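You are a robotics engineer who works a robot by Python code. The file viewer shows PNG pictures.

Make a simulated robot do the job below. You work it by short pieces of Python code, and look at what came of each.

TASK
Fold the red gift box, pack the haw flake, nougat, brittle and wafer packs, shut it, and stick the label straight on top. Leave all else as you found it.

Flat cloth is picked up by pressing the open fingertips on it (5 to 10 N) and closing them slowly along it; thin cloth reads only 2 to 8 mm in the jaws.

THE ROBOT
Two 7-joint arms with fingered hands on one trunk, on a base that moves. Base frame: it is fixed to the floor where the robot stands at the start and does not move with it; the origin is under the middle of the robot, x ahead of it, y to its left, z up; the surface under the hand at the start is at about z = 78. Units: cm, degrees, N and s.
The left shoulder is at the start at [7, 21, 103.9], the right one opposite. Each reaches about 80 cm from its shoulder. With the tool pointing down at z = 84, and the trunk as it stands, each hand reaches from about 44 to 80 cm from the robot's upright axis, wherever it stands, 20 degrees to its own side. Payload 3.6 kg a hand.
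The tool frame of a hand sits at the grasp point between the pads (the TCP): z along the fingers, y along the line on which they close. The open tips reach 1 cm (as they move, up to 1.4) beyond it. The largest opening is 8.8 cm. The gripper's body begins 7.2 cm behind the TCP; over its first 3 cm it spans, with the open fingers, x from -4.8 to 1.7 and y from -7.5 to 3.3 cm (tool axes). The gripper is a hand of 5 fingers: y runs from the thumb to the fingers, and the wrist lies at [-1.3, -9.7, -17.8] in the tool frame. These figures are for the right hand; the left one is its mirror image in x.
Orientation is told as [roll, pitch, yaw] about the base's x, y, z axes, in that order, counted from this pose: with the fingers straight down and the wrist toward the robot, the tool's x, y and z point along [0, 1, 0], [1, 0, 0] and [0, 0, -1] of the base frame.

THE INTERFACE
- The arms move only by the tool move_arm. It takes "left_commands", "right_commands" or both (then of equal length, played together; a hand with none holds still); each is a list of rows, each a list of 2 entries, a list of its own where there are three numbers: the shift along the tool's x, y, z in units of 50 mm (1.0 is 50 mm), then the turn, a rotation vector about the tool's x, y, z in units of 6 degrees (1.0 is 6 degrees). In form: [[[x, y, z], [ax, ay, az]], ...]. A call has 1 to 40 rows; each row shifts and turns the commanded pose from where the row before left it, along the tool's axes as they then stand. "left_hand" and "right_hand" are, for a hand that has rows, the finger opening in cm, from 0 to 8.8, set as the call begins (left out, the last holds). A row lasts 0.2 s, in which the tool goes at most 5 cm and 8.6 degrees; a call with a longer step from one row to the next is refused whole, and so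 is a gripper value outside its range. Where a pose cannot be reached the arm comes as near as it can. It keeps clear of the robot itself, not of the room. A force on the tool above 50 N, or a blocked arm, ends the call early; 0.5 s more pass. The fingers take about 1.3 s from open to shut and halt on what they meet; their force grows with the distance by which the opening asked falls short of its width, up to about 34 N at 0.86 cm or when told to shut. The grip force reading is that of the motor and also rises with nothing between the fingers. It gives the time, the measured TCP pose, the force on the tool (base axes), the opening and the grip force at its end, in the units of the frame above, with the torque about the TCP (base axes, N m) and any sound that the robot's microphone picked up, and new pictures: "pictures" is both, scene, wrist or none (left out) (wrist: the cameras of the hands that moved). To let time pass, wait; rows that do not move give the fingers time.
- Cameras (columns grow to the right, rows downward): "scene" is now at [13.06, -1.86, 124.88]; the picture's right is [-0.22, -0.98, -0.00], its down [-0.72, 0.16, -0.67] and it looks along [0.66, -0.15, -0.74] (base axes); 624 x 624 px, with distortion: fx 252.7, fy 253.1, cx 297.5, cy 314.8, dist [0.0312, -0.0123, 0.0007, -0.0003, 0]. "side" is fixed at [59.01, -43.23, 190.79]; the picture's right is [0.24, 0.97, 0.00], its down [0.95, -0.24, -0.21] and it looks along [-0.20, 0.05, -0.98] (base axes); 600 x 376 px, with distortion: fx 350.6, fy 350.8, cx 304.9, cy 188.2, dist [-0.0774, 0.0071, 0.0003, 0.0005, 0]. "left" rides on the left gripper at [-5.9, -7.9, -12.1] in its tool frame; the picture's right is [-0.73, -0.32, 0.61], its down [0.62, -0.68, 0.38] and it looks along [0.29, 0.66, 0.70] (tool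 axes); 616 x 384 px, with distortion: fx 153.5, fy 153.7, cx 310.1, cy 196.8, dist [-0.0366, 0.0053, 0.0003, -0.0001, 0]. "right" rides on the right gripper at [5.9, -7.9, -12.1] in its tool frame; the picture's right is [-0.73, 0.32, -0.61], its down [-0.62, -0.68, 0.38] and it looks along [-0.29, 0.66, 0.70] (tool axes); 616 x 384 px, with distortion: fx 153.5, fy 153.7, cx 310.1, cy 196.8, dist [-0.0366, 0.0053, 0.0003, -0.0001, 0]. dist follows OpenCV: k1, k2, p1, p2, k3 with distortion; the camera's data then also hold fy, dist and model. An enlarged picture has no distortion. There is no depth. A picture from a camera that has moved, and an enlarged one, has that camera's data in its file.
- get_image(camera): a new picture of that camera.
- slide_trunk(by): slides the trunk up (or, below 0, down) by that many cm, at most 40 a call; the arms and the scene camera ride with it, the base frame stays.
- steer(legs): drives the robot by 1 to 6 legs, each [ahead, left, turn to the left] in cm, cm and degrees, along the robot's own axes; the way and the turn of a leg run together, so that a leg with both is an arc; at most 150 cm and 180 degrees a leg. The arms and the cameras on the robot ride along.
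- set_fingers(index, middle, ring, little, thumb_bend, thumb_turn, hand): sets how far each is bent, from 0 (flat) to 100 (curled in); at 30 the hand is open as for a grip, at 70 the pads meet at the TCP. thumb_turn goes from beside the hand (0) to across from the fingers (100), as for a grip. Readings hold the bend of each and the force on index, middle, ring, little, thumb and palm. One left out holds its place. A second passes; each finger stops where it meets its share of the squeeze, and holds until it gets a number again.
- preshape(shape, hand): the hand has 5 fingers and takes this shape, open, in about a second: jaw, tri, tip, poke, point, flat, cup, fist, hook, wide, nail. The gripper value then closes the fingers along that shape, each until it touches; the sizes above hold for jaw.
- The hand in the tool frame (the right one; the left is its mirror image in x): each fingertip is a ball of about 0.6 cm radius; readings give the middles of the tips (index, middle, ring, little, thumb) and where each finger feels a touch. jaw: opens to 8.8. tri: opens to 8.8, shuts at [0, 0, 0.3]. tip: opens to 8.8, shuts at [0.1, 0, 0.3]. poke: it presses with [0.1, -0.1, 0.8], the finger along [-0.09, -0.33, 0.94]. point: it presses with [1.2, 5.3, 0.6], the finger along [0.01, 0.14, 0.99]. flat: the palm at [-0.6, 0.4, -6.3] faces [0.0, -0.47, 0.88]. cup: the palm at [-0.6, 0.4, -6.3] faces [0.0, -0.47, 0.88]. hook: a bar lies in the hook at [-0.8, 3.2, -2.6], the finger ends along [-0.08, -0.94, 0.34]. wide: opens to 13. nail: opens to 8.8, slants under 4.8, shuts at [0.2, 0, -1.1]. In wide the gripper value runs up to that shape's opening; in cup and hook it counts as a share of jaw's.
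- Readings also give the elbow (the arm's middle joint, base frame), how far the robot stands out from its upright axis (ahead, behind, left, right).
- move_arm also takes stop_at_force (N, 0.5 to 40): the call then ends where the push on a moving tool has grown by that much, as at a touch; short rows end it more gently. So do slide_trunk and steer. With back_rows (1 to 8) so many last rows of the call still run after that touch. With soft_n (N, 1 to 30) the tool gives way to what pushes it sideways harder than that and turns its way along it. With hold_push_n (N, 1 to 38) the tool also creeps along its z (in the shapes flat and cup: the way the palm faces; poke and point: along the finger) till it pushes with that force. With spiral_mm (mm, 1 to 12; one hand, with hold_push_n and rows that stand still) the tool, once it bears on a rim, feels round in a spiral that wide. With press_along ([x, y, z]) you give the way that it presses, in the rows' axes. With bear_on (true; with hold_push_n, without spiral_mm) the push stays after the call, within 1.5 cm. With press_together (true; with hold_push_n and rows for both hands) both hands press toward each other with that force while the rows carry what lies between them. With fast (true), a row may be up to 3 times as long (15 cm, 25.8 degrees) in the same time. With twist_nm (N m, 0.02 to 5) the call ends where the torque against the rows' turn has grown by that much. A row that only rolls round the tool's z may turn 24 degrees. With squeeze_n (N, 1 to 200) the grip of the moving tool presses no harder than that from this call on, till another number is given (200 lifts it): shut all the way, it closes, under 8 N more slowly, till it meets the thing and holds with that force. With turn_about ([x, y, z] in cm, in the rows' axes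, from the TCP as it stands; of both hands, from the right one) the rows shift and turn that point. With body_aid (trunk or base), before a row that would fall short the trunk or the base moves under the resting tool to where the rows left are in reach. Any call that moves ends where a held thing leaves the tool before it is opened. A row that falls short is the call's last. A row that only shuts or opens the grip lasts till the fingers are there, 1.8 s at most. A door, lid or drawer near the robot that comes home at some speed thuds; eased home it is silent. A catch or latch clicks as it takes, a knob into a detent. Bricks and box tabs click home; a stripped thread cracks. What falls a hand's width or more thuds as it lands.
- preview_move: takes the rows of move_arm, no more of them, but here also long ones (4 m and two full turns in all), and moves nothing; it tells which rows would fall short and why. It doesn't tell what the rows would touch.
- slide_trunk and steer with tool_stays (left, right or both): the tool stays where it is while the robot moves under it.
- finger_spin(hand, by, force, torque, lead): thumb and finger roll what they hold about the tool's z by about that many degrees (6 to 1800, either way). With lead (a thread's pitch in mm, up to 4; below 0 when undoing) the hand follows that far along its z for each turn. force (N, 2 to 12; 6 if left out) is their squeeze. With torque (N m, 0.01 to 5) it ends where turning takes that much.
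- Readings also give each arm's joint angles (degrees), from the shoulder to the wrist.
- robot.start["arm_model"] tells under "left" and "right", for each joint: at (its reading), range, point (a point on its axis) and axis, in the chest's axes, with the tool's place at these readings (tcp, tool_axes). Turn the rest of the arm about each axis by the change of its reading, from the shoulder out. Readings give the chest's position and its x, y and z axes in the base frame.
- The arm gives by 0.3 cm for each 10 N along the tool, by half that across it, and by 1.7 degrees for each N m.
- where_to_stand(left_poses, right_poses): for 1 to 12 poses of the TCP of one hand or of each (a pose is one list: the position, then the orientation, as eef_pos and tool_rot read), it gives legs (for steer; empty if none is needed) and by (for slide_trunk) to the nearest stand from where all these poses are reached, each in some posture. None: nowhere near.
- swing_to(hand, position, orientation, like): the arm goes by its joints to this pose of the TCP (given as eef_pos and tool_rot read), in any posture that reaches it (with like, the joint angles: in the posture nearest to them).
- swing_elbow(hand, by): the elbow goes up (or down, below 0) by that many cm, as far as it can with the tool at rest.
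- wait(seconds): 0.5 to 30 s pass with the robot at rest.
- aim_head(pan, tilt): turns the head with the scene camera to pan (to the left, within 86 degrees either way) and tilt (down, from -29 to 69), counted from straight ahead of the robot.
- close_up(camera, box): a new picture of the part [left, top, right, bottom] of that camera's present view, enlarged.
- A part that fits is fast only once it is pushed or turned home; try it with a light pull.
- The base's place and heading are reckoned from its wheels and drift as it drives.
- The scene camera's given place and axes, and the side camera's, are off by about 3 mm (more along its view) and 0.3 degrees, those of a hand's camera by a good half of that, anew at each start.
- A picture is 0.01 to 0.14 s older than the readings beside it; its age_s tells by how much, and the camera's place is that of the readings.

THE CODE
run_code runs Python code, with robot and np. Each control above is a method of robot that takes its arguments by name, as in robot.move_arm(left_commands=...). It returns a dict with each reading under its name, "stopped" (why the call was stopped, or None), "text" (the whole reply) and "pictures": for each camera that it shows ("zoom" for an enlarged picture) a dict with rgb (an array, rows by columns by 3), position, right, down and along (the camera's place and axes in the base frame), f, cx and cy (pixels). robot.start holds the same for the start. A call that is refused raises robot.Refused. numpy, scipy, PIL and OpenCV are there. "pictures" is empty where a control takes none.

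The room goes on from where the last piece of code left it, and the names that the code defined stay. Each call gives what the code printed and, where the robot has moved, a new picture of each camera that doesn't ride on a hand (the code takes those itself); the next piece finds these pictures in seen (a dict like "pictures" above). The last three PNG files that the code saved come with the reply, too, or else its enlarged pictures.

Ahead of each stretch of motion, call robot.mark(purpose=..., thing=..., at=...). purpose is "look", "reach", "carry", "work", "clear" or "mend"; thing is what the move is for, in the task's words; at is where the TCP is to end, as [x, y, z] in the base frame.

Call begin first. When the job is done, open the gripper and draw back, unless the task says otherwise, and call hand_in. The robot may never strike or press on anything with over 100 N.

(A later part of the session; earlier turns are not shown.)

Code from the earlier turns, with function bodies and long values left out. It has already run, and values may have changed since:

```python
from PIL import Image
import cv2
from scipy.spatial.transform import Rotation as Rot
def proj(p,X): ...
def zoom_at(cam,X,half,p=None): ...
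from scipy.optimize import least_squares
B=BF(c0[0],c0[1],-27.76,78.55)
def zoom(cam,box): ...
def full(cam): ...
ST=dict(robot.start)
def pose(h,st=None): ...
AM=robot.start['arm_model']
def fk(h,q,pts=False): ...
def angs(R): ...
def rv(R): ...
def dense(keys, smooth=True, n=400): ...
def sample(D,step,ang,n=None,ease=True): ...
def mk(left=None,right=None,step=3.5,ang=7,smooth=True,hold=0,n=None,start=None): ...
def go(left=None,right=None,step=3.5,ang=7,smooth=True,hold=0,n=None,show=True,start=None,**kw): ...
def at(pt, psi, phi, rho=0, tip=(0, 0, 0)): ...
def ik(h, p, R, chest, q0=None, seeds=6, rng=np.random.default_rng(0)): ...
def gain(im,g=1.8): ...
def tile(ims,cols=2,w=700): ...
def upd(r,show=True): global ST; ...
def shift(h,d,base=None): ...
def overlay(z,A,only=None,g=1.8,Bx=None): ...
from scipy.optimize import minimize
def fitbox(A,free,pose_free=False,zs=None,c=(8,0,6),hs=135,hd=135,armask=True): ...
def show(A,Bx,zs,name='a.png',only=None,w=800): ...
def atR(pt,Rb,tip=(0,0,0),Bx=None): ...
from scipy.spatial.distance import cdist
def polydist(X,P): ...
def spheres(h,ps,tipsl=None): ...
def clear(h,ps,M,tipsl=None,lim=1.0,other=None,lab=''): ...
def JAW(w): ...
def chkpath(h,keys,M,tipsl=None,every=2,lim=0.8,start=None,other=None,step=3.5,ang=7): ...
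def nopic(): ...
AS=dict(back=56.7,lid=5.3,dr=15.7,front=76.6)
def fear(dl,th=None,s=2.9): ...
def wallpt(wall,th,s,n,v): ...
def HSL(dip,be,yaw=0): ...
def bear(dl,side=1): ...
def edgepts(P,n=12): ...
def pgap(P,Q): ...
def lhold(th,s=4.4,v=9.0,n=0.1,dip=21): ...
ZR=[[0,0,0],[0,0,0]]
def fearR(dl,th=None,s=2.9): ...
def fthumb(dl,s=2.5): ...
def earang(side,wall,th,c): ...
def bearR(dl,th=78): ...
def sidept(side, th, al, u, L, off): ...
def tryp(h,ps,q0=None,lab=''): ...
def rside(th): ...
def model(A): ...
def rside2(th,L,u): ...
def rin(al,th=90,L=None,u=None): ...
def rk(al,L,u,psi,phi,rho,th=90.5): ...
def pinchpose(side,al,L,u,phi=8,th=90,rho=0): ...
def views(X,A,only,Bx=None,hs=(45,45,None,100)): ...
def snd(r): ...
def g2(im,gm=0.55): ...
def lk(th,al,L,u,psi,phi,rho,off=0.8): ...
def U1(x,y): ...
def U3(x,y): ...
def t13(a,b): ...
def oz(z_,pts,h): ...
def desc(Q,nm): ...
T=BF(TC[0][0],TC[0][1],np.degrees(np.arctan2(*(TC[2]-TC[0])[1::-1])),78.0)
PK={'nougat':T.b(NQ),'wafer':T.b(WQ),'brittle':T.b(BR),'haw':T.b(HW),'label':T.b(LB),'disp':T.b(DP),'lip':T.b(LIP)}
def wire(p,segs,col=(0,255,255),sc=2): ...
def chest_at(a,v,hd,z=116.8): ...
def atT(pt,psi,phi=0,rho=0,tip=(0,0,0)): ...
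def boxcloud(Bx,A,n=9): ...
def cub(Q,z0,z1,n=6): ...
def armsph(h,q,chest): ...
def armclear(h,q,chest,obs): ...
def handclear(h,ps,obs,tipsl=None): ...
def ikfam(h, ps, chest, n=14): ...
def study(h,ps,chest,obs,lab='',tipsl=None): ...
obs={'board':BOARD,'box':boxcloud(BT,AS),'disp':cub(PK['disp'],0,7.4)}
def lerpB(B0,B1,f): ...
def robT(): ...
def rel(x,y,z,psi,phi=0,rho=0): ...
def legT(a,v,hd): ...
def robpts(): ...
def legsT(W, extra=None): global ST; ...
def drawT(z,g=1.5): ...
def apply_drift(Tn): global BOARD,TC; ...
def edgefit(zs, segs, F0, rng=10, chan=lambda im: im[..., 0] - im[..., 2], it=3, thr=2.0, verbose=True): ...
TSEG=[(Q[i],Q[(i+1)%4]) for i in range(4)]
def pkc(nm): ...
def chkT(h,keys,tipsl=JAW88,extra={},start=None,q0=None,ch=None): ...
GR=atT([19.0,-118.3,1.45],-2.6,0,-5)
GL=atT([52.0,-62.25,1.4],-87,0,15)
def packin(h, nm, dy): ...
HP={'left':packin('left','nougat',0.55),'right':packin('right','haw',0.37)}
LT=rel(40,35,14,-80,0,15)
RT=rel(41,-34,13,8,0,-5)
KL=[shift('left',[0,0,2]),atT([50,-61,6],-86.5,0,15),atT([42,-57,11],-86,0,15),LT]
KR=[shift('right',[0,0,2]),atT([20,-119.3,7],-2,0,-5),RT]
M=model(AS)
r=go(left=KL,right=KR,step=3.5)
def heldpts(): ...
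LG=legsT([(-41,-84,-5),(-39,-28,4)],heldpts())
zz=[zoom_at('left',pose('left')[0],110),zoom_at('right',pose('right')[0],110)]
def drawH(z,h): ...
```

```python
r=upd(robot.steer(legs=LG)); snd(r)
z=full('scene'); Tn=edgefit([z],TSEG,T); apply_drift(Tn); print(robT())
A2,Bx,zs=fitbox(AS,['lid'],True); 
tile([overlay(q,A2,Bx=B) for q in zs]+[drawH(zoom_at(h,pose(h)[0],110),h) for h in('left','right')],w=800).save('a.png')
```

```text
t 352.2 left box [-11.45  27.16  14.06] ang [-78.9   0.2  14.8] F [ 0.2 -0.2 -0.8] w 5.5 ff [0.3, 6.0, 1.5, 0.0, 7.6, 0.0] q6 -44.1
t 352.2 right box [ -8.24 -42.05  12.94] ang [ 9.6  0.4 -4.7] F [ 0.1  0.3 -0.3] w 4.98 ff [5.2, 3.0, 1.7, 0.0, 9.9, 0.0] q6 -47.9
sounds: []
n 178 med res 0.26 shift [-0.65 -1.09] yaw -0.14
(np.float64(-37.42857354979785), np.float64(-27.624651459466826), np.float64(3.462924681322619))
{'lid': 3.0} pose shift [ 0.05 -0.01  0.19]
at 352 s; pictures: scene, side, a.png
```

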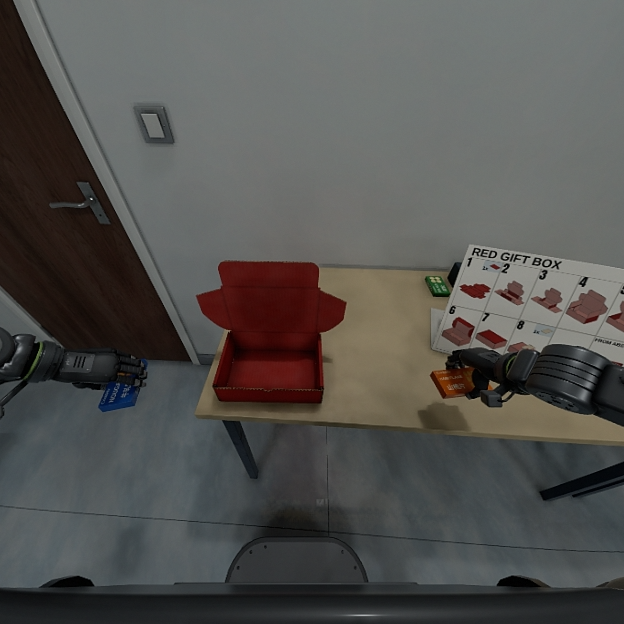

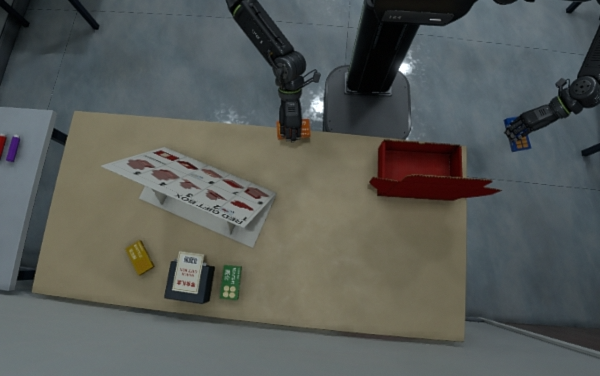

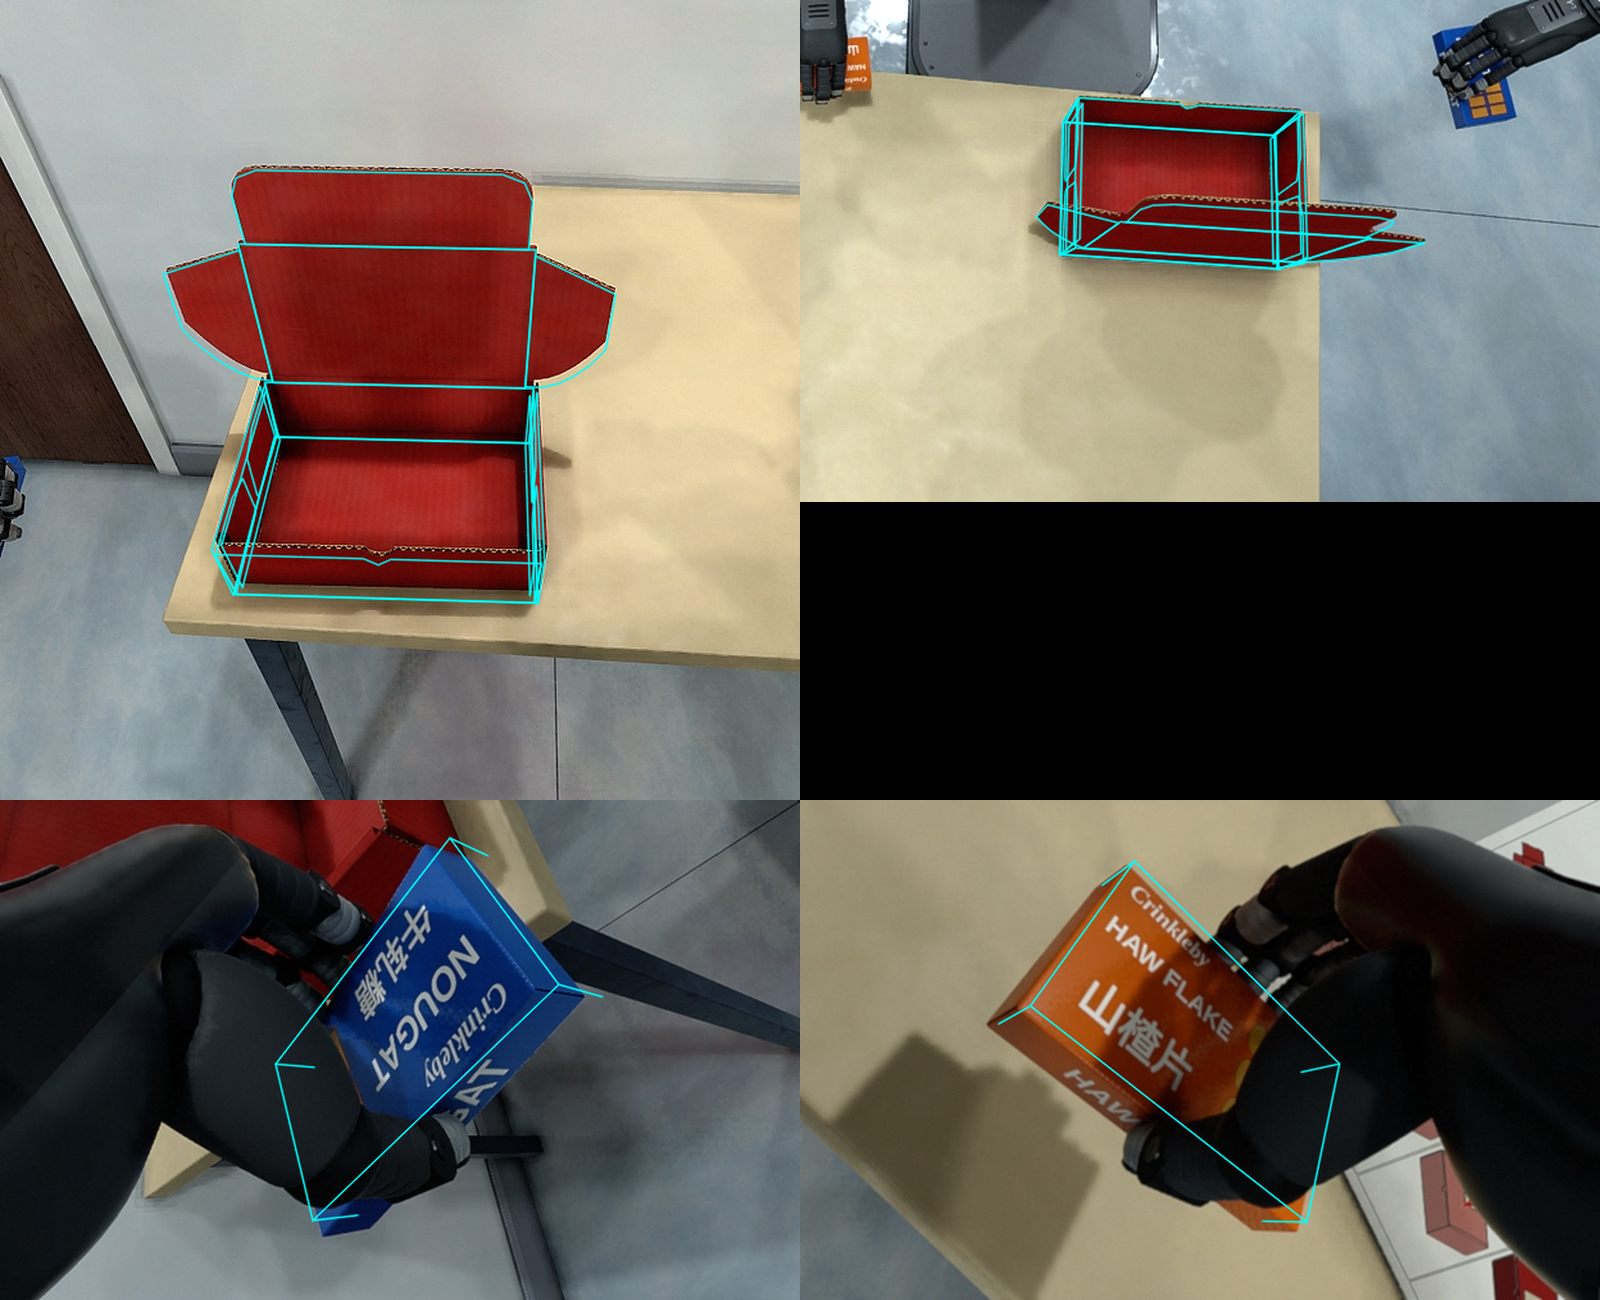

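```python
for i,s in enumerate(TSEG): print(i,s[0].round(0),s[1].round(0))
z=full('scene'); zb=zoom('scene',[170,230,470,530])
Tn=edgefit([z,zb],TSEG[1:],T,rng=8); apply_drift(Tn); print(robT())
def packmask(im,nm):
    im=im.astype(float); r,g,b=im[...,0],im[...,1],im[...,2]; mx=im.max(2); mn=im.min(2); hsv=cv2.cvtColor(im.astype(np.uint8),cv2.COLOR_RGB2HSV).astype(float); H,S,V=hsv[...,0]*2,hsv[...,1]/255,hsv[...,2]
    c={'nougat':(H>205)&(H<290)&(S>0.5),'haw':(H>8)&(H<32)&(S>0.68),'wafer':(H>85)&(H<160)&(S>0.45),'brittle':(H>32)&(H<56)&(S>0.72)}[nm]&(V>22)
    c=cv2.morphologyEx(c.astype(np.uint8),cv2.MORPH_OPEN,np.ones((3,3)))
    n,lab,st,_=cv2.connectedComponentsWithStats(c); keep=np.zeros_like(c)
    for i in range(1,n):
        if st[i,4]>0.03*st[1:,4].max(): keep[lab==i]=1
    hull=np.zeros_like(c); cv2.fillConvexPoly(hull,cv2.convexHull(cv2.findNonZero(keep)),1)
    m=np.where(hull>0,1.0,-1.0); m[(hull==0)&(V<62)&(S<0.5)]=0; return m
def hullim(z,W,sh):
    t=np.zeros(sh,np.uint8); q=proj(z,W); cv2.fillConvexPoly(t,cv2.convexHull(np.round(q*16).astype(np.int32)),255,cv2.LINE_AA,4); return t/255.
def fitheld(h,nm,cams=('scene','side')):
    p,R=pose(h); zs=[zoom_at(h,p,110)]+[zoom_at(c,p,{'scene':45,'side':45}[c]) for c in cams]; Ms=[packmask(z['rgb'],nm) for z in zs]; Q0=HP[h]; c=Q0.mean(0)
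    def un(x): return (Q0-c)@Rot.from_rotvec(np.radians(x[3:]*8)).as_matrix().T+c+x[:3]
    def f(x): W=un(x)@R.T+p; return -sum((hullim(z,W,m.shape)*m).sum()/max((m>0).sum(),1)*w for z,m,w in zip(zs,Ms,(2,1,0.7)))+0.002*(x**2).sum()
    x=np.zeros(6)
    for sc in(0.5,0.2): x=minimize(f,x,method='Nelder-Mead',options=dict(initial_simplex=np.vstack([x,x+sc*np.eye(6)]),xatol=0.02,fatol=1e-4,maxfev=500)).x
    print(h,'shift',x[:3].round(2),'turn',(x[3:]*8).round(1)); HP[h]=un(x); return [drawH(z,h) for z in zs]
ims=fitheld('left','nougat')+fitheld('right','haw')
tile(ims,cols=3,w=560).save('a.png')
zs=[zoom_at('scene',B.w([4,0,6]),100),zoom_at('side',B.w([4,0,6]),80)]; show(AS,B,zs,'b.png')
```

```text
0 [ 0.  0. -0.] [  -0. -140.    0.]
1 [  -0. -140.    0.] [  64. -140.    0.]
2 [  64. -140.    0.] [64.  0.  0.]
3 [64.  0.  0.] [ 0.  0. -0.]
n 167 med res 0.26 shift [ 0.93 -0.09] yaw 0.04
(np.float64(-38.37686273297681), np.float64(-27.504992263510413), np.float64(3.4249775571716015))
left shift [ 0.21 -0.23 -0.09] turn [-0.4 -4.1 -3. ]
right shift [ 0.18 -0.22  0.1 ] turn [ 1.8 -0.4  1.3]
at 352 s; pictures: a.png, b.png
```

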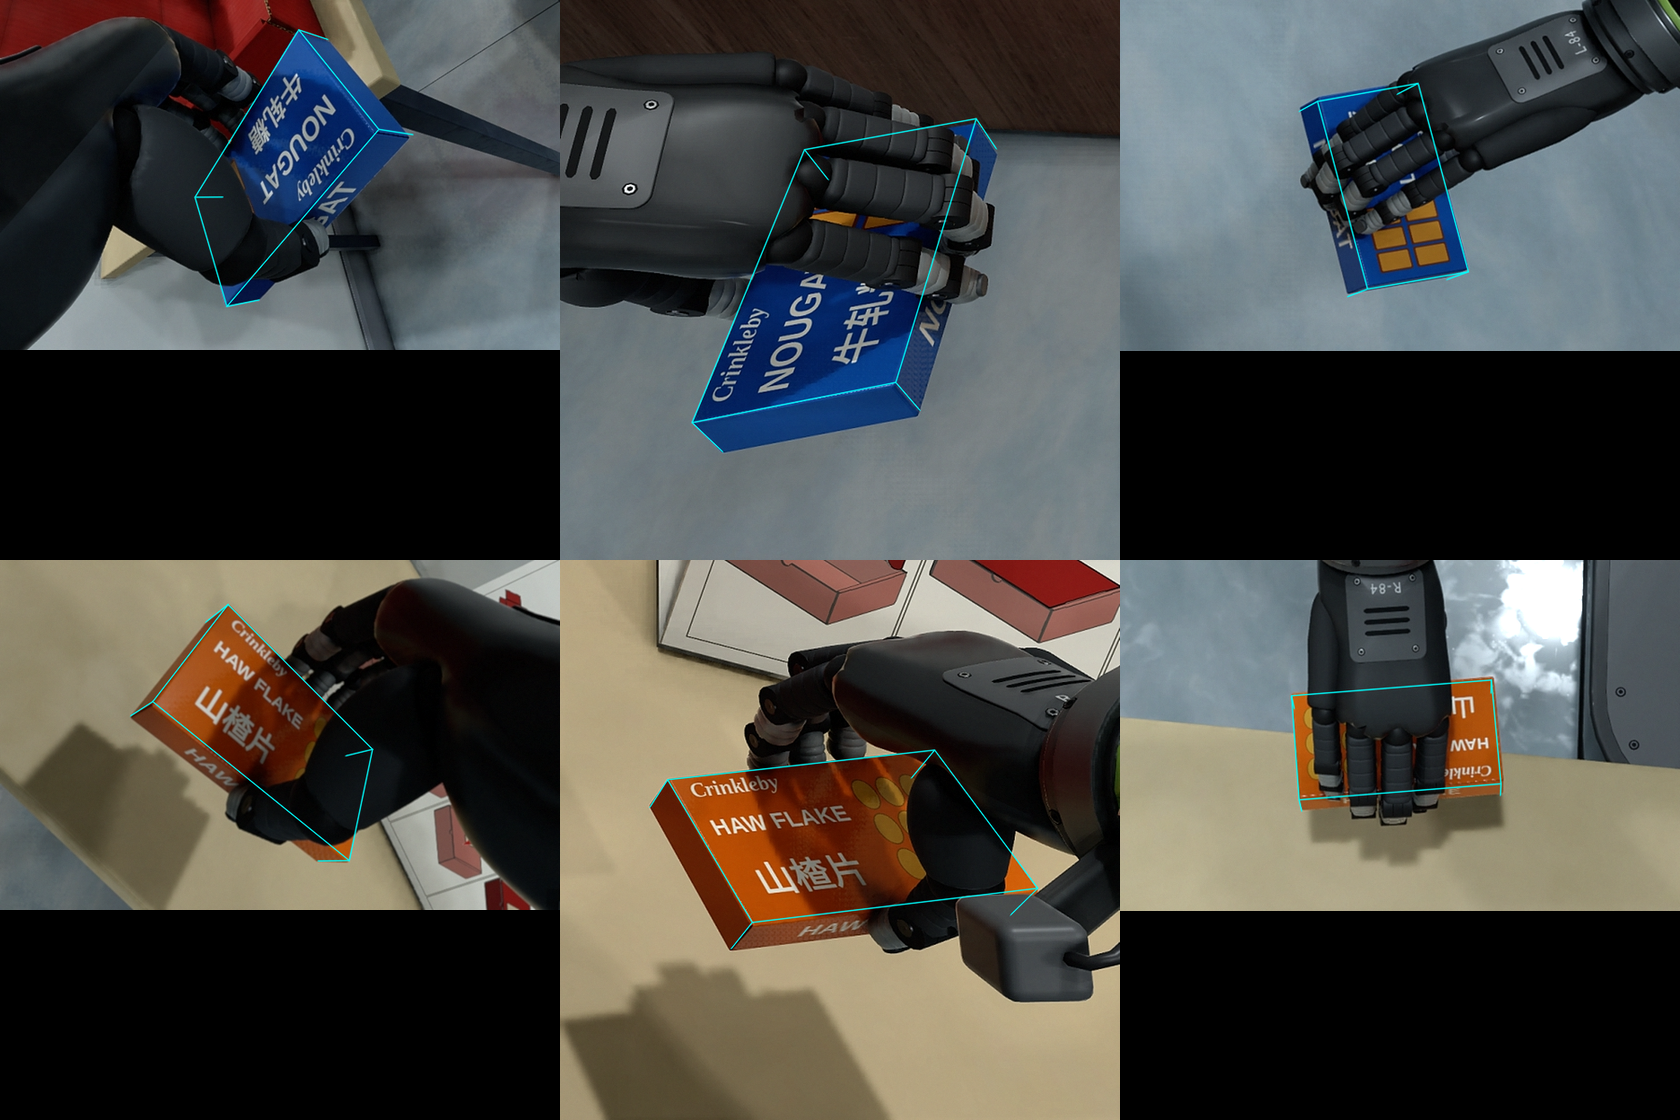

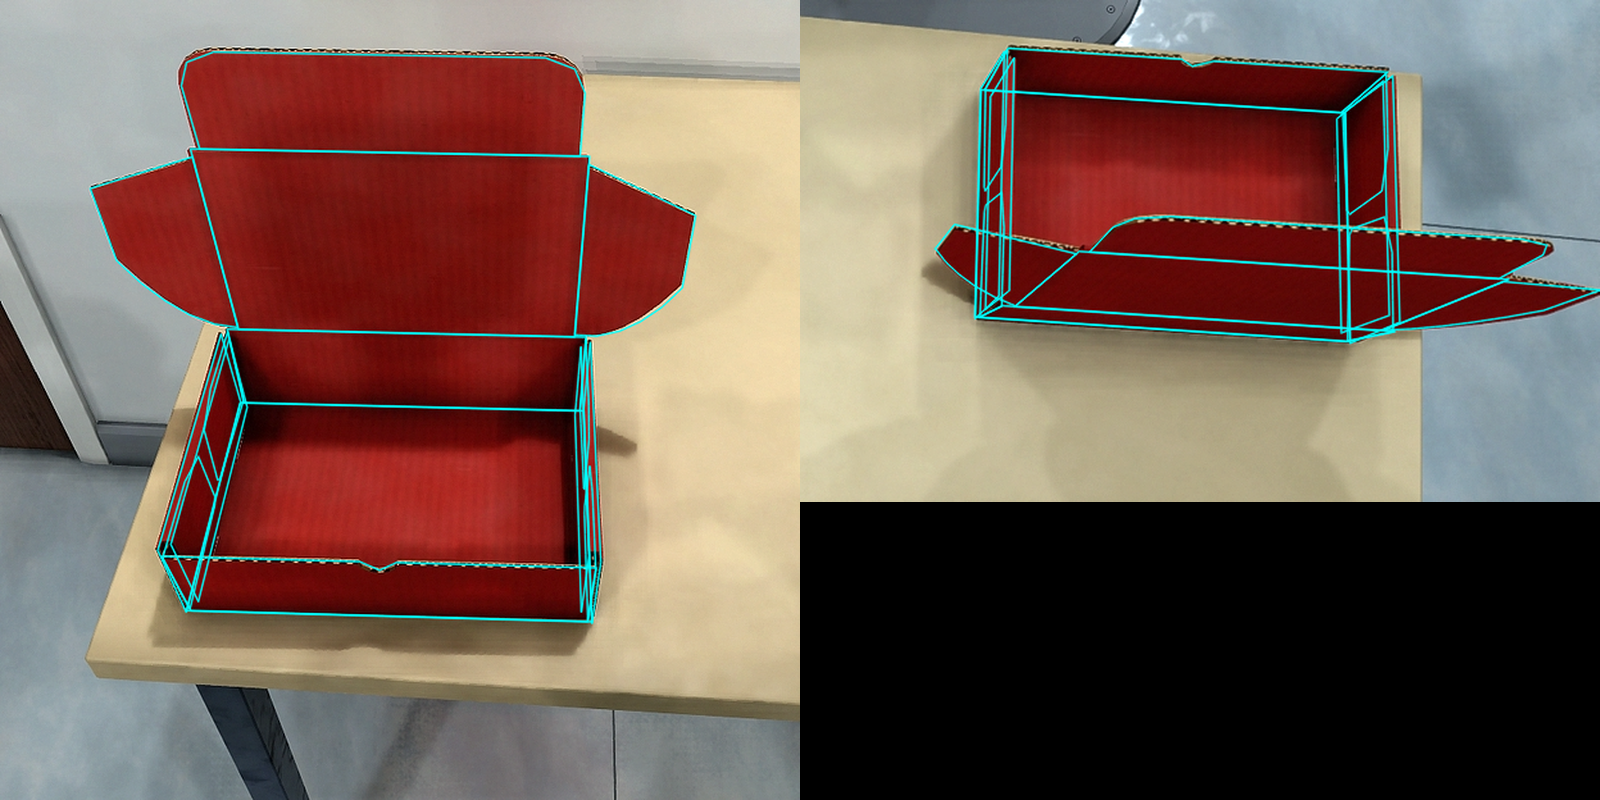

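```python
def placepose(h,uc,vc,z0,psi_sign):
    Q=HP[h]; c=Q.mean(0); up=(Q[:4]-Q[4:]).mean(0); H=np.linalg.norm(up); up/=H
    e1=(Q[1]-Q[0]+Q[2]-Q[3]); e2=(Q[2]-Q[1]+Q[3]-Q[0]); l=e1 if np.linalg.norm(e1)>np.linalg.norm(e2) else e2; l=l-up*(l@up); l/=np.linalg.norm(l)
    s=np.cross(up,l)
    if s[1]*psi_sign<0: l,s=-l,-s
    Rbox=np.array([l,s,up]); return atR([uc,vc,z0+H/2],Rbox,c)
PR=placepose('right',0.2,-5.2,0.1,1); PL=placepose('left',0.4,5.2,0.1,-1)
for h,P in(('right',PR),('left',PL)): print(h,B.b(P[0]).round(2),angs(P[1]).round(1)); clear(h,P,model(AS),JAW(7),lim=3)
res=[]
for S in[(-10,-86,0),(-10,-88,0),(-10,-88,5),(-10,-90,5),(-10,-86,-5),(-10,-90,0),(-8,-88,3),(-10,-92,8)]:
    ch=chest_at(*S); out=[]
    for h,ps in(('right',atT([48.1,-104.6,1.45],127.4,0,-12)),('left',atT([52.2,-74.1,1.4],-90,3,15))):
        q,e,m=ik(h,*ps,ch,ST[h+'_joint angles']); out.append('%s %s e%.2f m%.0f %s'%(h[0],q.round(0),e,m,armclear(h,q,ch,obs)))
    print(S,'\n   '.join(out))
```

```text
right [-0.01 -5.37  1.65] [91.1  1.4 -4.7]
 thumb3-floor 0.4, index3-floor 0.5, middle3-floor 0.5, thumb3-table 0.7, index3-table 0.8, middle3-table 0.8, ring3-floor 1.0, ring3-table 1.3, wrist-dr 1.4
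left [-0.1   5.53  1.35] [-92.5  -1.4  19.2]
 index3-floor -0.2, index3-table 0.2, middle3-floor 0.2, thumb3-floor 0.3, middle3-table 0.6, thumb3-table 0.6, index2-floor 0.8, ring3-floor 1.0, index2-table 1.1
(-10, -86, 0) r [  78.   20. -119.   32.  -28.   77.   44.] e0.01 m4 {'board': 2.3, 'box': 71.4, 'disp': 19.4, 'table': 13.6}
   l [ 61.  26. -72.  54. 104. -53. -86.] e0.00 m28 {'board': 3.1, 'box': 12.6, 'disp': 14.3, 'table': 12.9}
(-10, -88, 0) r [  78.   19. -117.   34.  -30.   75.   46.] e0.01 m6 {'board': 3.7, 'box': 73.2, 'disp': 19.4, 'table': 13.6}
   l [ 61.  28. -72.  53. 106. -54. -88.] e0.00 m27 {'board': 2.6, 'box': 13.6, 'disp': 14.3, 'table': 12.9}
(-10, -88, 5) r [  74.   32. -101.   46.  135.  -73. -127.] e0.00 m8 {'board': 6.4, 'box': 72.4, 'disp': 19.4, 'table': 13.6}
   l [ 63.  18. -74.  43. 108. -56. -93.] e0.00 m25 {'board': 1.7, 'box': 15.8, 'disp': 14.3, 'table': 12.9}
(-10, -90, 5) r [  78.   30. -113.   47.  -36.   69.   52.] e0.00 m12 {'board': 7.7, 'box': 74.3, 'disp': 19.4, 'table': 13.6}
   l [ 64.  20. -74.  42. 110. -57. -96.] e0.00 m24 {'board': 1.2, 'box': 17.0, 'disp': 14.3, 'table': 12.9}
(-10, -86, -5) r [  77.    7. -139.   18.   -8.   81.   38.] e0.57 m0 {'board': -0.9, 'box': 70.6, 'disp': 19.4, 'table': 13.8}
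   l [ 57.  35. -69.  62. 103. -51. -82.] e0.00 m30 {'board': 3.9, 'box': 11.1, 'disp': 14.3, 'table': 12.9}
(-10, -90, 0) r [  78.   18. -116.   35.  -31.   74.   48.] e0.00 m7 {'board': 4.9, 'box': 75.0, 'disp': 19.4, 'table': 13.6}
   l [ 61.  30. -72.  52. 108. -55. -91.] e0.00 m26 {'board': 2.1, 'box': 14.8, 'disp': 14.3, 'table': 12.9}
(-8, -88, 3) r [  79.   32. -112.   53.  -38.   68.   53.] e0.00 m13 {'board': 8.2, 'box': 72.3, 'disp': 19.4, 'table': 13.6}
   l [ 60.  27. -73.  58. 105. -53. -86.] e0.00 m28 {'board': 3.2, 'box': 12.5, 'disp': 14.3, 'table': 12.9}
(-10, -92, 8) r [  77.   34. -110.   53.  -39.   66.   56.] e0.00 m15 {'board': 9.7, 'box': 75.4, 'disp': 19.4, 'table': 13.6}
   l [  66.   14.  -74.   31.  113.  -61. -103.] e0.00 m20 {'board': -0.2, 'box': 20.5, 'disp': 14.3, 'table': 12.9}
at 352 s; pictures: none, as the robot has not moved
```

```python
PR=placepose('right',-0.2,-5.2,0.12,1)
def up(ps,d): return (ps[0]+B.R@np.array(d,float),ps[1])
KR=[at([-5.5,-20,13.2],58,1,-5),up(PR,[-0.8,-1.2,9.6]),up(PR,[-0.1,0,5]),up(PR,[0,0,1.2]),PR]
KL=[at([-4,21,13.5],-88,-1,17)]
M=model(AS); chkpath('right',KR,M,JAW(5.2),lim=3); chkpath('left',KL,M,JAW(5.6),lim=3)
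def packclear(h,keys,start=None):
    w={}
    for ps in sample(dense([start or pose(h)]+keys),1.0,3):
        Q=B.b(HP[h]@ps[1].T+ps[0]); X=np.vstack([edgepts(Q[:4],6),edgepts(Q[4:],6)])
        for k,P in M.items():
            if k!='floor': w[k]=min(w.get(k,9),round(float(polydist(X,P).min()),1))
    print(h,'pack',{k:v for k,v in w.items() if v<4})
packclear('right',KR)
r=robot.preview_move(**mk(KL,KR,step=3.5)); print(r['text'].split('\n')[0])
if 'every row' in r['text']:
    robot.mark(purpose='carry',thing='haw flake pack',at=[float(v) for v in PR[0]])
    r=go(left=KL,right=KR,step=3.5); snd(r)
    tile([overlay(zoom_at('scene',B.w([0,0,5]),80),AS,['back','front','dr']),drawH(zoom_at('right',pose('right')[0],130),'right')],w=800).save('a.png')
```

```text
right 16 rows; near: {'ir': (2.0, 'thumb1', '15/16'), 'dr': (1.8, 'wrist', '15/16'), 'efr': (2.4, 'thumb1', '16/16'), 'or': (2.7, 'thumb1', '16/16'), 'floor': (0.3, 'thumb3', '16/16'), 'ebr': (2.7, 'thumb2', '16/16'), 'table': (0.6, 'thumb3', '16/16')}
left 5 rows; near: {}
right pack {'front': 3.0, 'back': 3.4, 'ebr': 3.4, 'efr': 3.6, 'or': 3.2, 'ir': 3.0}
every row is in reach
t 356.1 left box [-3.89 20.99 13.49] ang [-87.9  -1.   16.9] F [-0.1  0.4 -1.5] w 5.7 ff [4.3, 4.4, 1.1, 0.0, 9.1, 0.0] q6 -65.5
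t 356.1 right box [-0.52 -5.29  1.65] ang [91.3  1.3 -4.6] F [ 0.3 -0.1  2.7] w 4.95 ff [5.5, 3.2, 2.1, 0.0, 10.1, 0.0] q6 -59.0
sounds: []
at 356 s; pictures: scene, side, a.png
```

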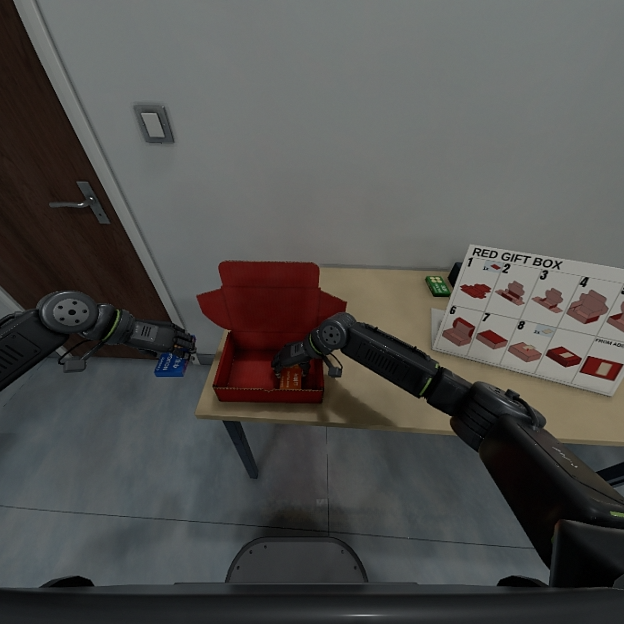

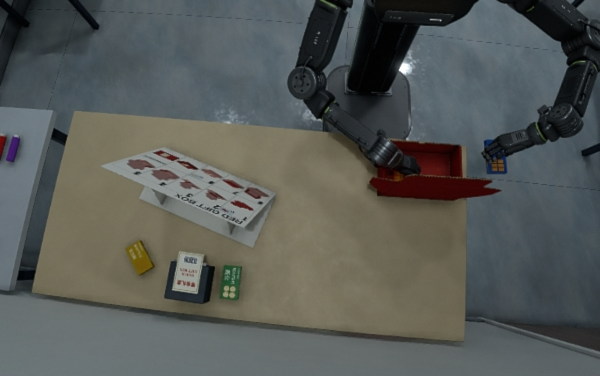

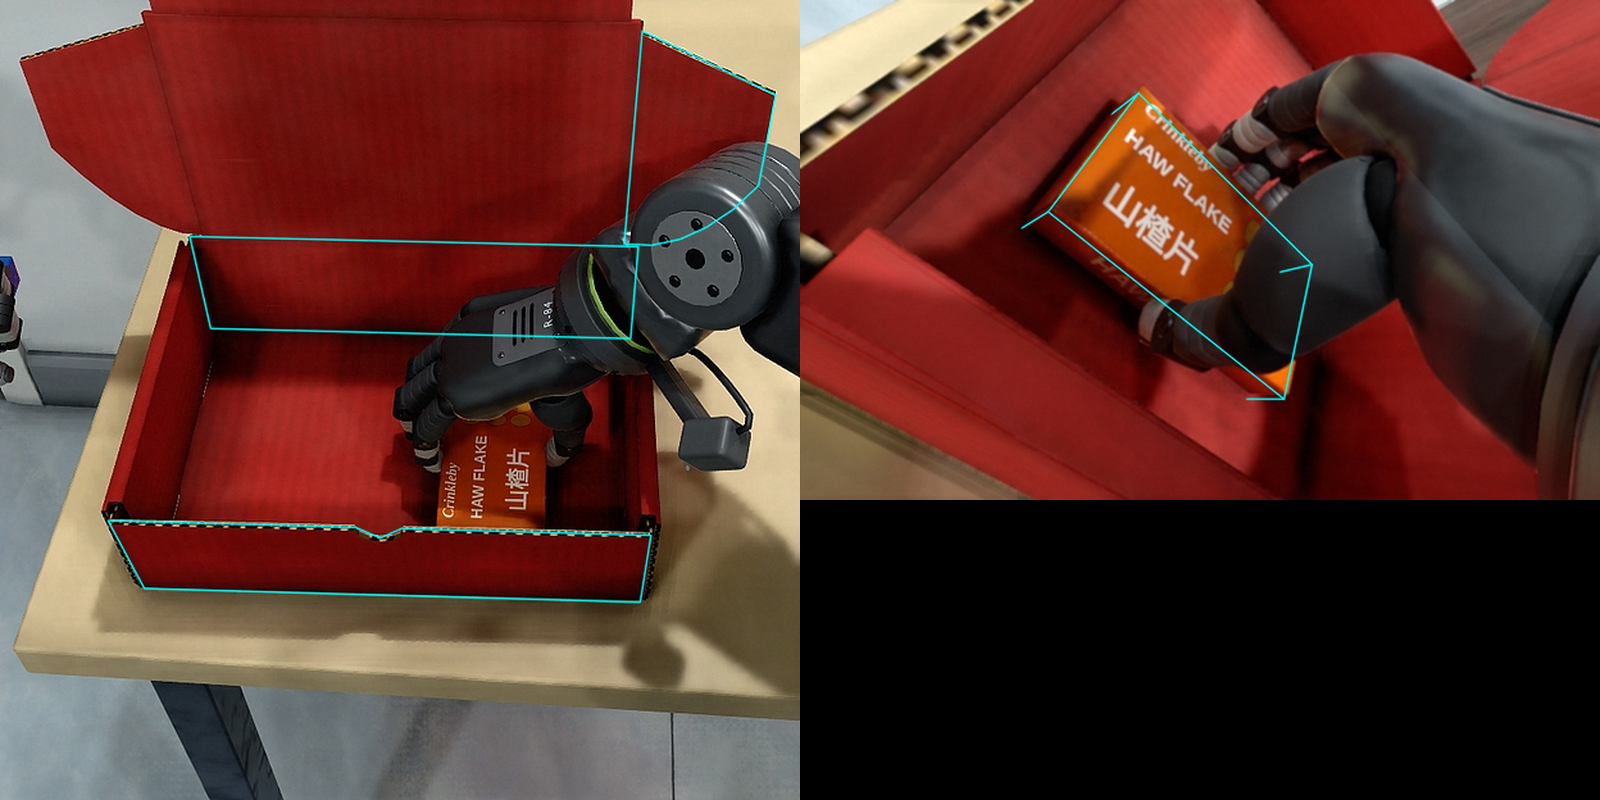

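```python
def famrep(h,ps,ch,q3s=(-90,-65,-45)):
    lo,hi=np.array(AM[h]['range']).T; pc=ch[1].T@(ps[0]-ch[0]); Rc=ch[1].T@ps[1]; q0=np.array([60,35,-70,60,110,-55,-90.]); out=[]
    for q3 in q3s:
        def f(q):
            a,Ra=fk(h,q)[:2]; return np.r_[a-pc,rv(Ra.T@Rc)/3,(q[2]-q3)*0.02]
        s=least_squares(f,np.clip(q0,lo+.1,hi-.1),bounds=(lo,hi),max_nfev=50)
        if np.linalg.norm(s.fun[:6])<0.1:
            c=armclear(h,s.x,ch,{k:obs[k] for k in('board','box')}); out.append((int(s.x[2]),int(np.min(np.minimum(s.x-lo,hi-s.x))),c['board'],c['box']))
    return out
print(np.array(AM['right']['range']).T)
for S in[(-9,-86,3),(-9,-84,8),(-9,-90,0),(-9,-80,-3),(-9,-96,12),(-9,-100,20)]:
    ch=chest_at(*S); print(S)
    print('   R',famrep('right',atT([48.1,-104.6,1.45],127.4,0,-12),ch),famrep('right',atT([48.1,-104.6,1.45],127.4,6,-18),ch))
    print('   L',famrep('left',atT([52.2,-74.1,1.45],-90,5,12),ch))
```

```text
[[ -66.  -23. -147.    2. -164.  -81. -172.]
 [ 170.  147.  147.  144.  164.   81.  172.]]
(-9, -86, 3)
   R [(-90, 3, 5.5, 70.7), (-76, 0, 5.2, 70.7)] [(-90, 3, 5.7, 70.7), (-75, 0, 5.7, 70.7)]
   L [(-89, 30, 3.6, 14.1), (-65, 21, 3.1, 13.7), (-45, 13, 2.1, 15.0)]
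(-9, -84, 8)
   R [(-90, 5, 5.7, 67.7), (-71, 0, 5.3, 67.7)] [(-90, 4, 5.9, 67.7), (-71, 0, 5.6, 67.7)]
   L [(-89, 27, 2.7, 15.8), (-65, 20, 2.3, 15.7), (-45, 13, 1.5, 16.7)]
(-9, -90, 0)
   R [(-90, 4, 6.5, 75.1), (-74, 0, 6.2, 75.1)] [(-90, 4, 7.1, 75.1), (-72, 0, 6.9, 75.1)]
   L [(-89, 30, 3.1, 15.3), (-65, 21, 2.7, 14.7), (-45, 13, 1.6, 15.9)]
(-9, -80, -3)
   R [] []
   L [(-89, 37, 6.0, 10.3), (-65, 27, 5.5, 9.0), (-45, 17, 4.6, 10.3)]
(-9, -96, 12)
   R [(-89, 15, 12.4, 78.0), (-65, 5, 11.8, 78.0), (-51, 0, 11.3, 78.0)] [(-90, 17, 13.1, 78.0), (-65, 9, 12.6, 78.0), (-45, 0, 11.9, 78.0)]
   L []
(-9, -100, 20)
   R [(-89, 21, 14.2, 79.3), (-65, 12, 13.8, 79.3), (-45, 2, 13.1, 79.3)] [(-89, 24, 14.8, 79.7), (-65, 16, 14.6, 79.7), (-45, 8, 14.1, 79.7)]
   L []
at 356 s; pictures: none, as the robot has not moved
```

```python
RT=rel(43,-38,14,100,0,-12); tryp('right',RT)
PL=placepose('left',0.4,5.2,0.2,-1); PL=at(B.b(PL[0])+[0,0,0.12],-92.5,-1,17.5); print(B.b(PL[0]))
KR=[shift('right',[-0.1,0,1.5]),shift('right',[-0.5,-0.2,6]),shift('right',[-1.5,-2.5,10.5]),at([-4,-20,14],96,0,-9),RT]
KL=[up(PL,[-0.8,2.5,10]),up(PL,[-0.1,0,5]),up(PL,[0,0,1.2]),PL]
cR=mk(None,KR,step=3.5)['right_commands']; cL=mk(KL,None,step=3.0)['left_commands']
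cR=[ZR,ZR]+cR; n=max(len(cR),len(cL)+6); cL=[ZR]*(n-len(cL))+cL; cR=cR+[ZR]*(n-len(cR)); print(n)
def play(ps,rows):
    p,R=ps; out=[]
    for d,a in rows: p=p+R@np.array(d)*5; R=R@Rot.from_rotvec(np.radians(np.array(a)*6)).as_matrix(); out.append((p,R))
    return out
def handgap(cL,cR,tl,tr):
    g=[]
    for a,b in zip(play(pose('left'),cL),play(pose('right'),cR)):
        X,r,_=spheres('left',a,tl); Y,s,_=spheres('right',b,tr); g.append(round(float((cdist(X,Y)-r[:,None]-s).min()),1))
    return g
print(handgap(cL,cR,JAW(5.6),JAW(7.2)))
chkpath('right',KR,M,JAW(7.2),lim=3); chkpath('left',KL,M,JAW(5.6),lim=3); packclear('left',KL)
r=robot.preview_move(left_commands=cL,right_commands=cR); print(r['text'].split('\n')[0])
```

```text
[ -6.5 -44.9  13.8] [  87.   83. -100.   94.  129.  -70. -104.] e0.00 m11
[-0.1   5.53  1.57]
17
[19.0, 19.0, 18.4, 17.4, 17.6, 19.6, 22.9, 24.9, 25.6, 26.4, 27.2, 28.2, 29.7, 32.2, 35.8, 39.7, 41.6]
right 15 rows; near: {'floor': (2.2, 'thumb3', '1/15'), 'dr': (2.0, 'wrist', '1/15'), 'ebr': (2.3, 'thumb3', '1/15'), 'efr': (1.9, 'thumb3', '2/15'), 'or': (2.1, 'thumb3', '2/15'), 'ir': (1.4, 'thumb3', '2/15'), 'table': (2.5, 'thumb3', '1/15')}
left 8 rows; near: {'ol': (2.5, 'thumb2', '8/8'), 'il': (1.8, 'thumb2', '7/8'), 'ebl': (2.4, 'thumb2', '8/8'), 'efl': (2.2, 'thumb2', '7/8'), 'floor': (0.0, 'index3', '8/8'), 'table': (0.4, 'index3', '8/8')}
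left pack {'front': 3.2, 'back': 2.5, 'lid': 3.2, 'ebl': 3.4, 'efl': 3.7, 'ol': 3.2, 'il': 3.0}
every row is in reach
at 356 s; pictures: scene, side
```

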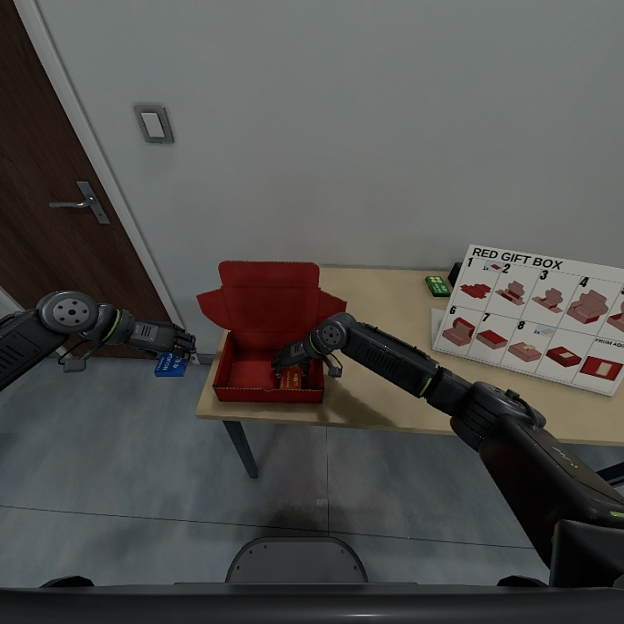

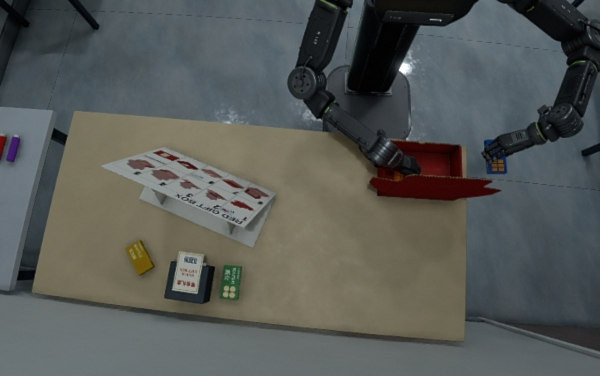

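```python
robot.mark(purpose='carry',thing='nougat pack',at=[float(v) for v in PL[0]])
r=upd(robot.move_arm(left_commands=cL,right_commands=cR,right_hand=7.2)); snd(r); HP['right']=None
tile([overlay(zoom_at('scene',B.w([0,0,5]),80),AS,['back','front','dr']),drawH(zoom_at('left',pose('left')[0],130),'left')],w=800).save('a.png')
print(ST['right_joint angles'],ST['left_joint angles'])
```

```text
t 361.4 left box [-0.31  5.44  1.64] ang [-92.8  -1.   17.6] F [ 0.2 -0.8  1.4] w 5.71 ff [3.8, 4.8, 0.6, 0.1, 8.3, 0.0] q6 -59.2
t 361.4 right box [ -6.51 -44.91  13.74] ang [101.4   0.1 -11.9] F [ 0.1 -0.3 -0.7] w 7.11 ff [0.0, 0.1, 0.0, 0.0, 0.0, 0.0] q6 -75.4
sounds: []
[40.7, 81.1, -46.8, 95.0, 120.9, -75.4, -99.2] [37.1, 40.5, -50.9, 96.5, 74.9, -59.2, -64.7]
at 361 s; pictures: scene, side, a.png
```

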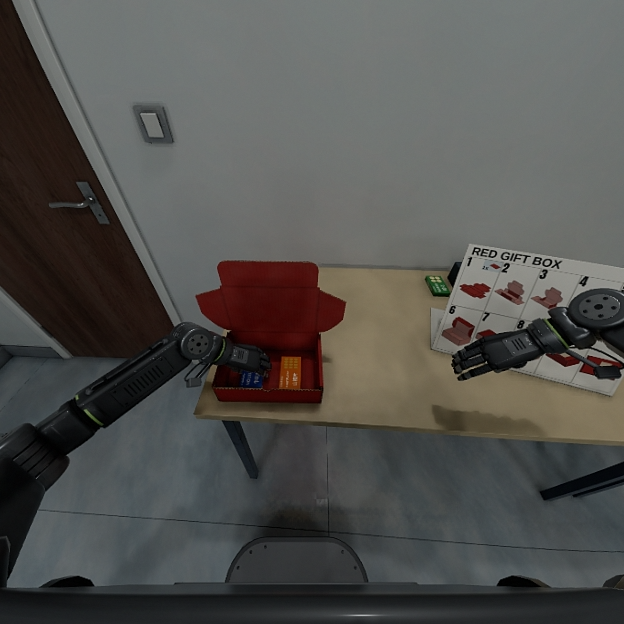

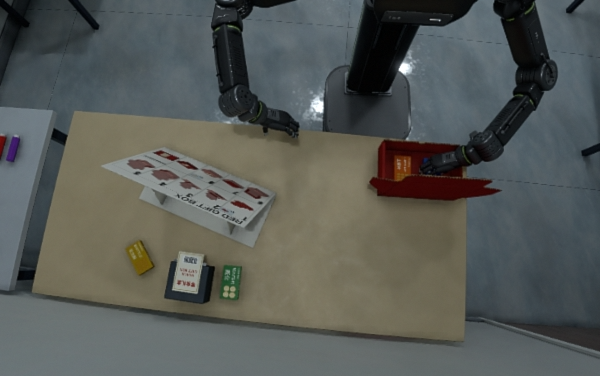

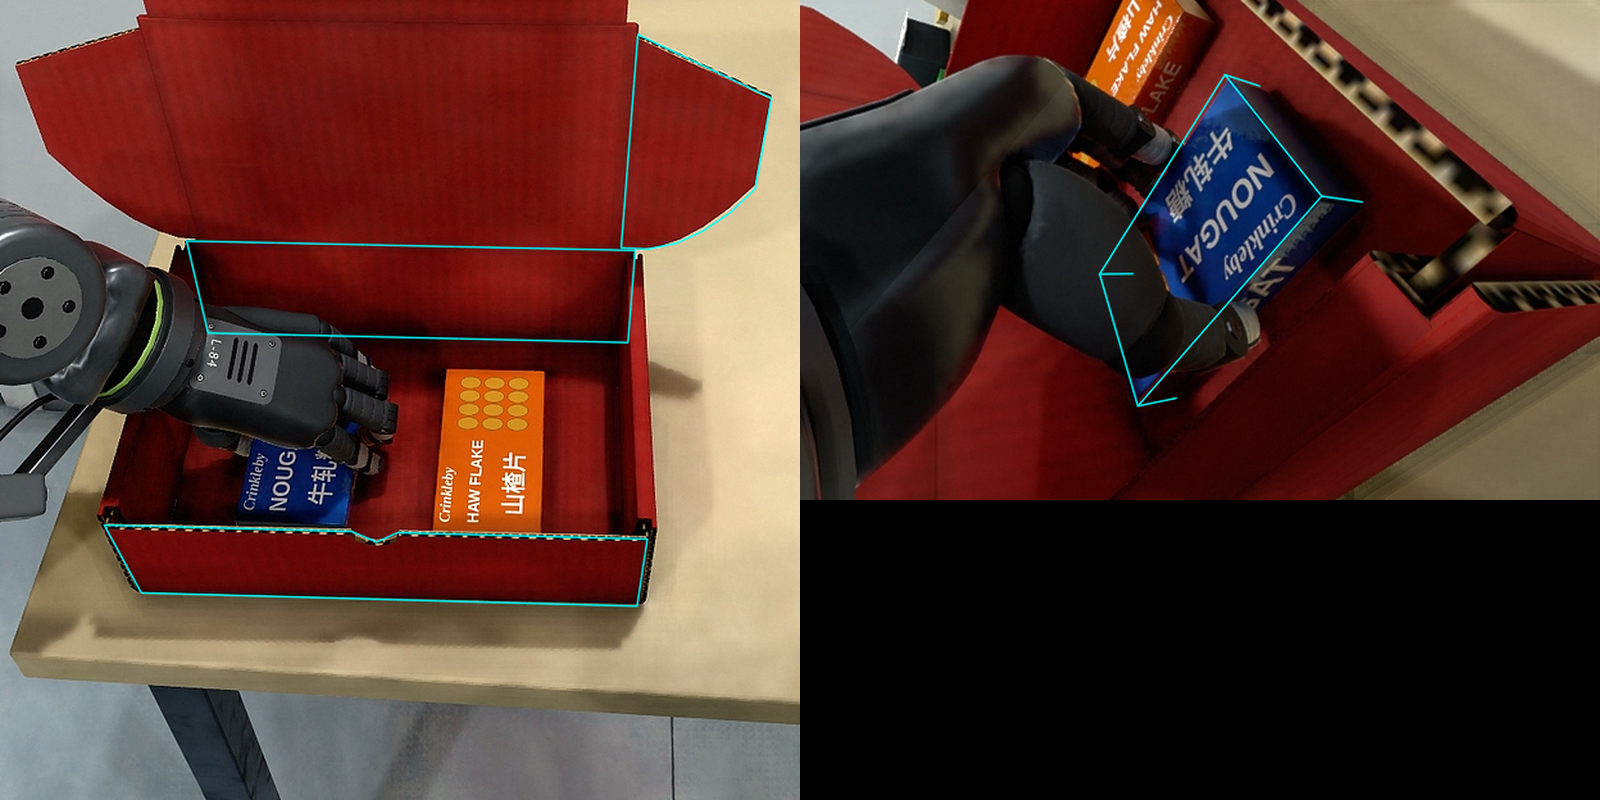

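```python
LT=rel(40,34,14,-86,3,14)
KL=[shift('left',[-0.1,0,1.5]),shift('left',[-0.5,0.2,6]),shift('left',[-1.5,2.5,10.5]),LT]
chkpath('left',KL,M,JAW(7.2),lim=2)
cL=[ZR,ZR]+mk(KL,None)['left_commands']
robot.mark(purpose='clear',thing='nougat pack',at=[float(v) for v in LT[0]])
r=upd(robot.move_arm(left_commands=cL,left_hand=7.2)); snd(r); HP['left']=None
LG=legsT([(-44,-96,8),(-10,-98,18)])
Image.fromarray(overlay(zoom_at('scene',B.w([0,0,5]),80),AS,['back','front','dr'])).save('a.png')
```

```text
left 11 rows; near: {'floor': (1.8, 'index3', '1/11'), 'ebl': (2.0, 'thumb3', '1/11'), 'efl': (1.8, 'thumb3', '2/11'), 'il': (1.4, 'thumb3', '2/11')}
t 366.1 left box [-11.24  27.13  13.71] ang [-84.    2.8  14. ] F [ 0.7  0.1 -0.5] w 7.12 ff [0.0, 0.0, 0.0, 0.0, 0.1, 0.0] q6 -49.1
t 366.1 right box [ -6.55 -44.79  13.75] ang [101.4   0.1 -11.9] F [-0.3  0.2  0. ] w 7.11 ff [0.0, 0.0, 0.1, 0.0, 0.0, 0.0] q6 -75.4
sounds: []
(-44, -96, 8) [-12.4 -67.6   4.6] {'board': (10.3, np.float64(0.59), array([   6., -105.,   14.])), 'box': (6.6, np.float64(0.14), array([-0., -4., 14.])), 'disp': (41.1, np.float64(0.14), array([  7., -76.,  14.]))}
(-10, -98, 18) [32.7 -9.6 10. ] {'board': (11.2, np.float64(1.0), array([ 22., -56.,  15.])), 'box': (10.3, np.float64(1.0), array([ 11., -45.,  31.])), 'disp': (24.9, np.float64(1.0), array([  43., -115.,   16.]))}
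at 366 s; pictures: scene, side, a.png
```

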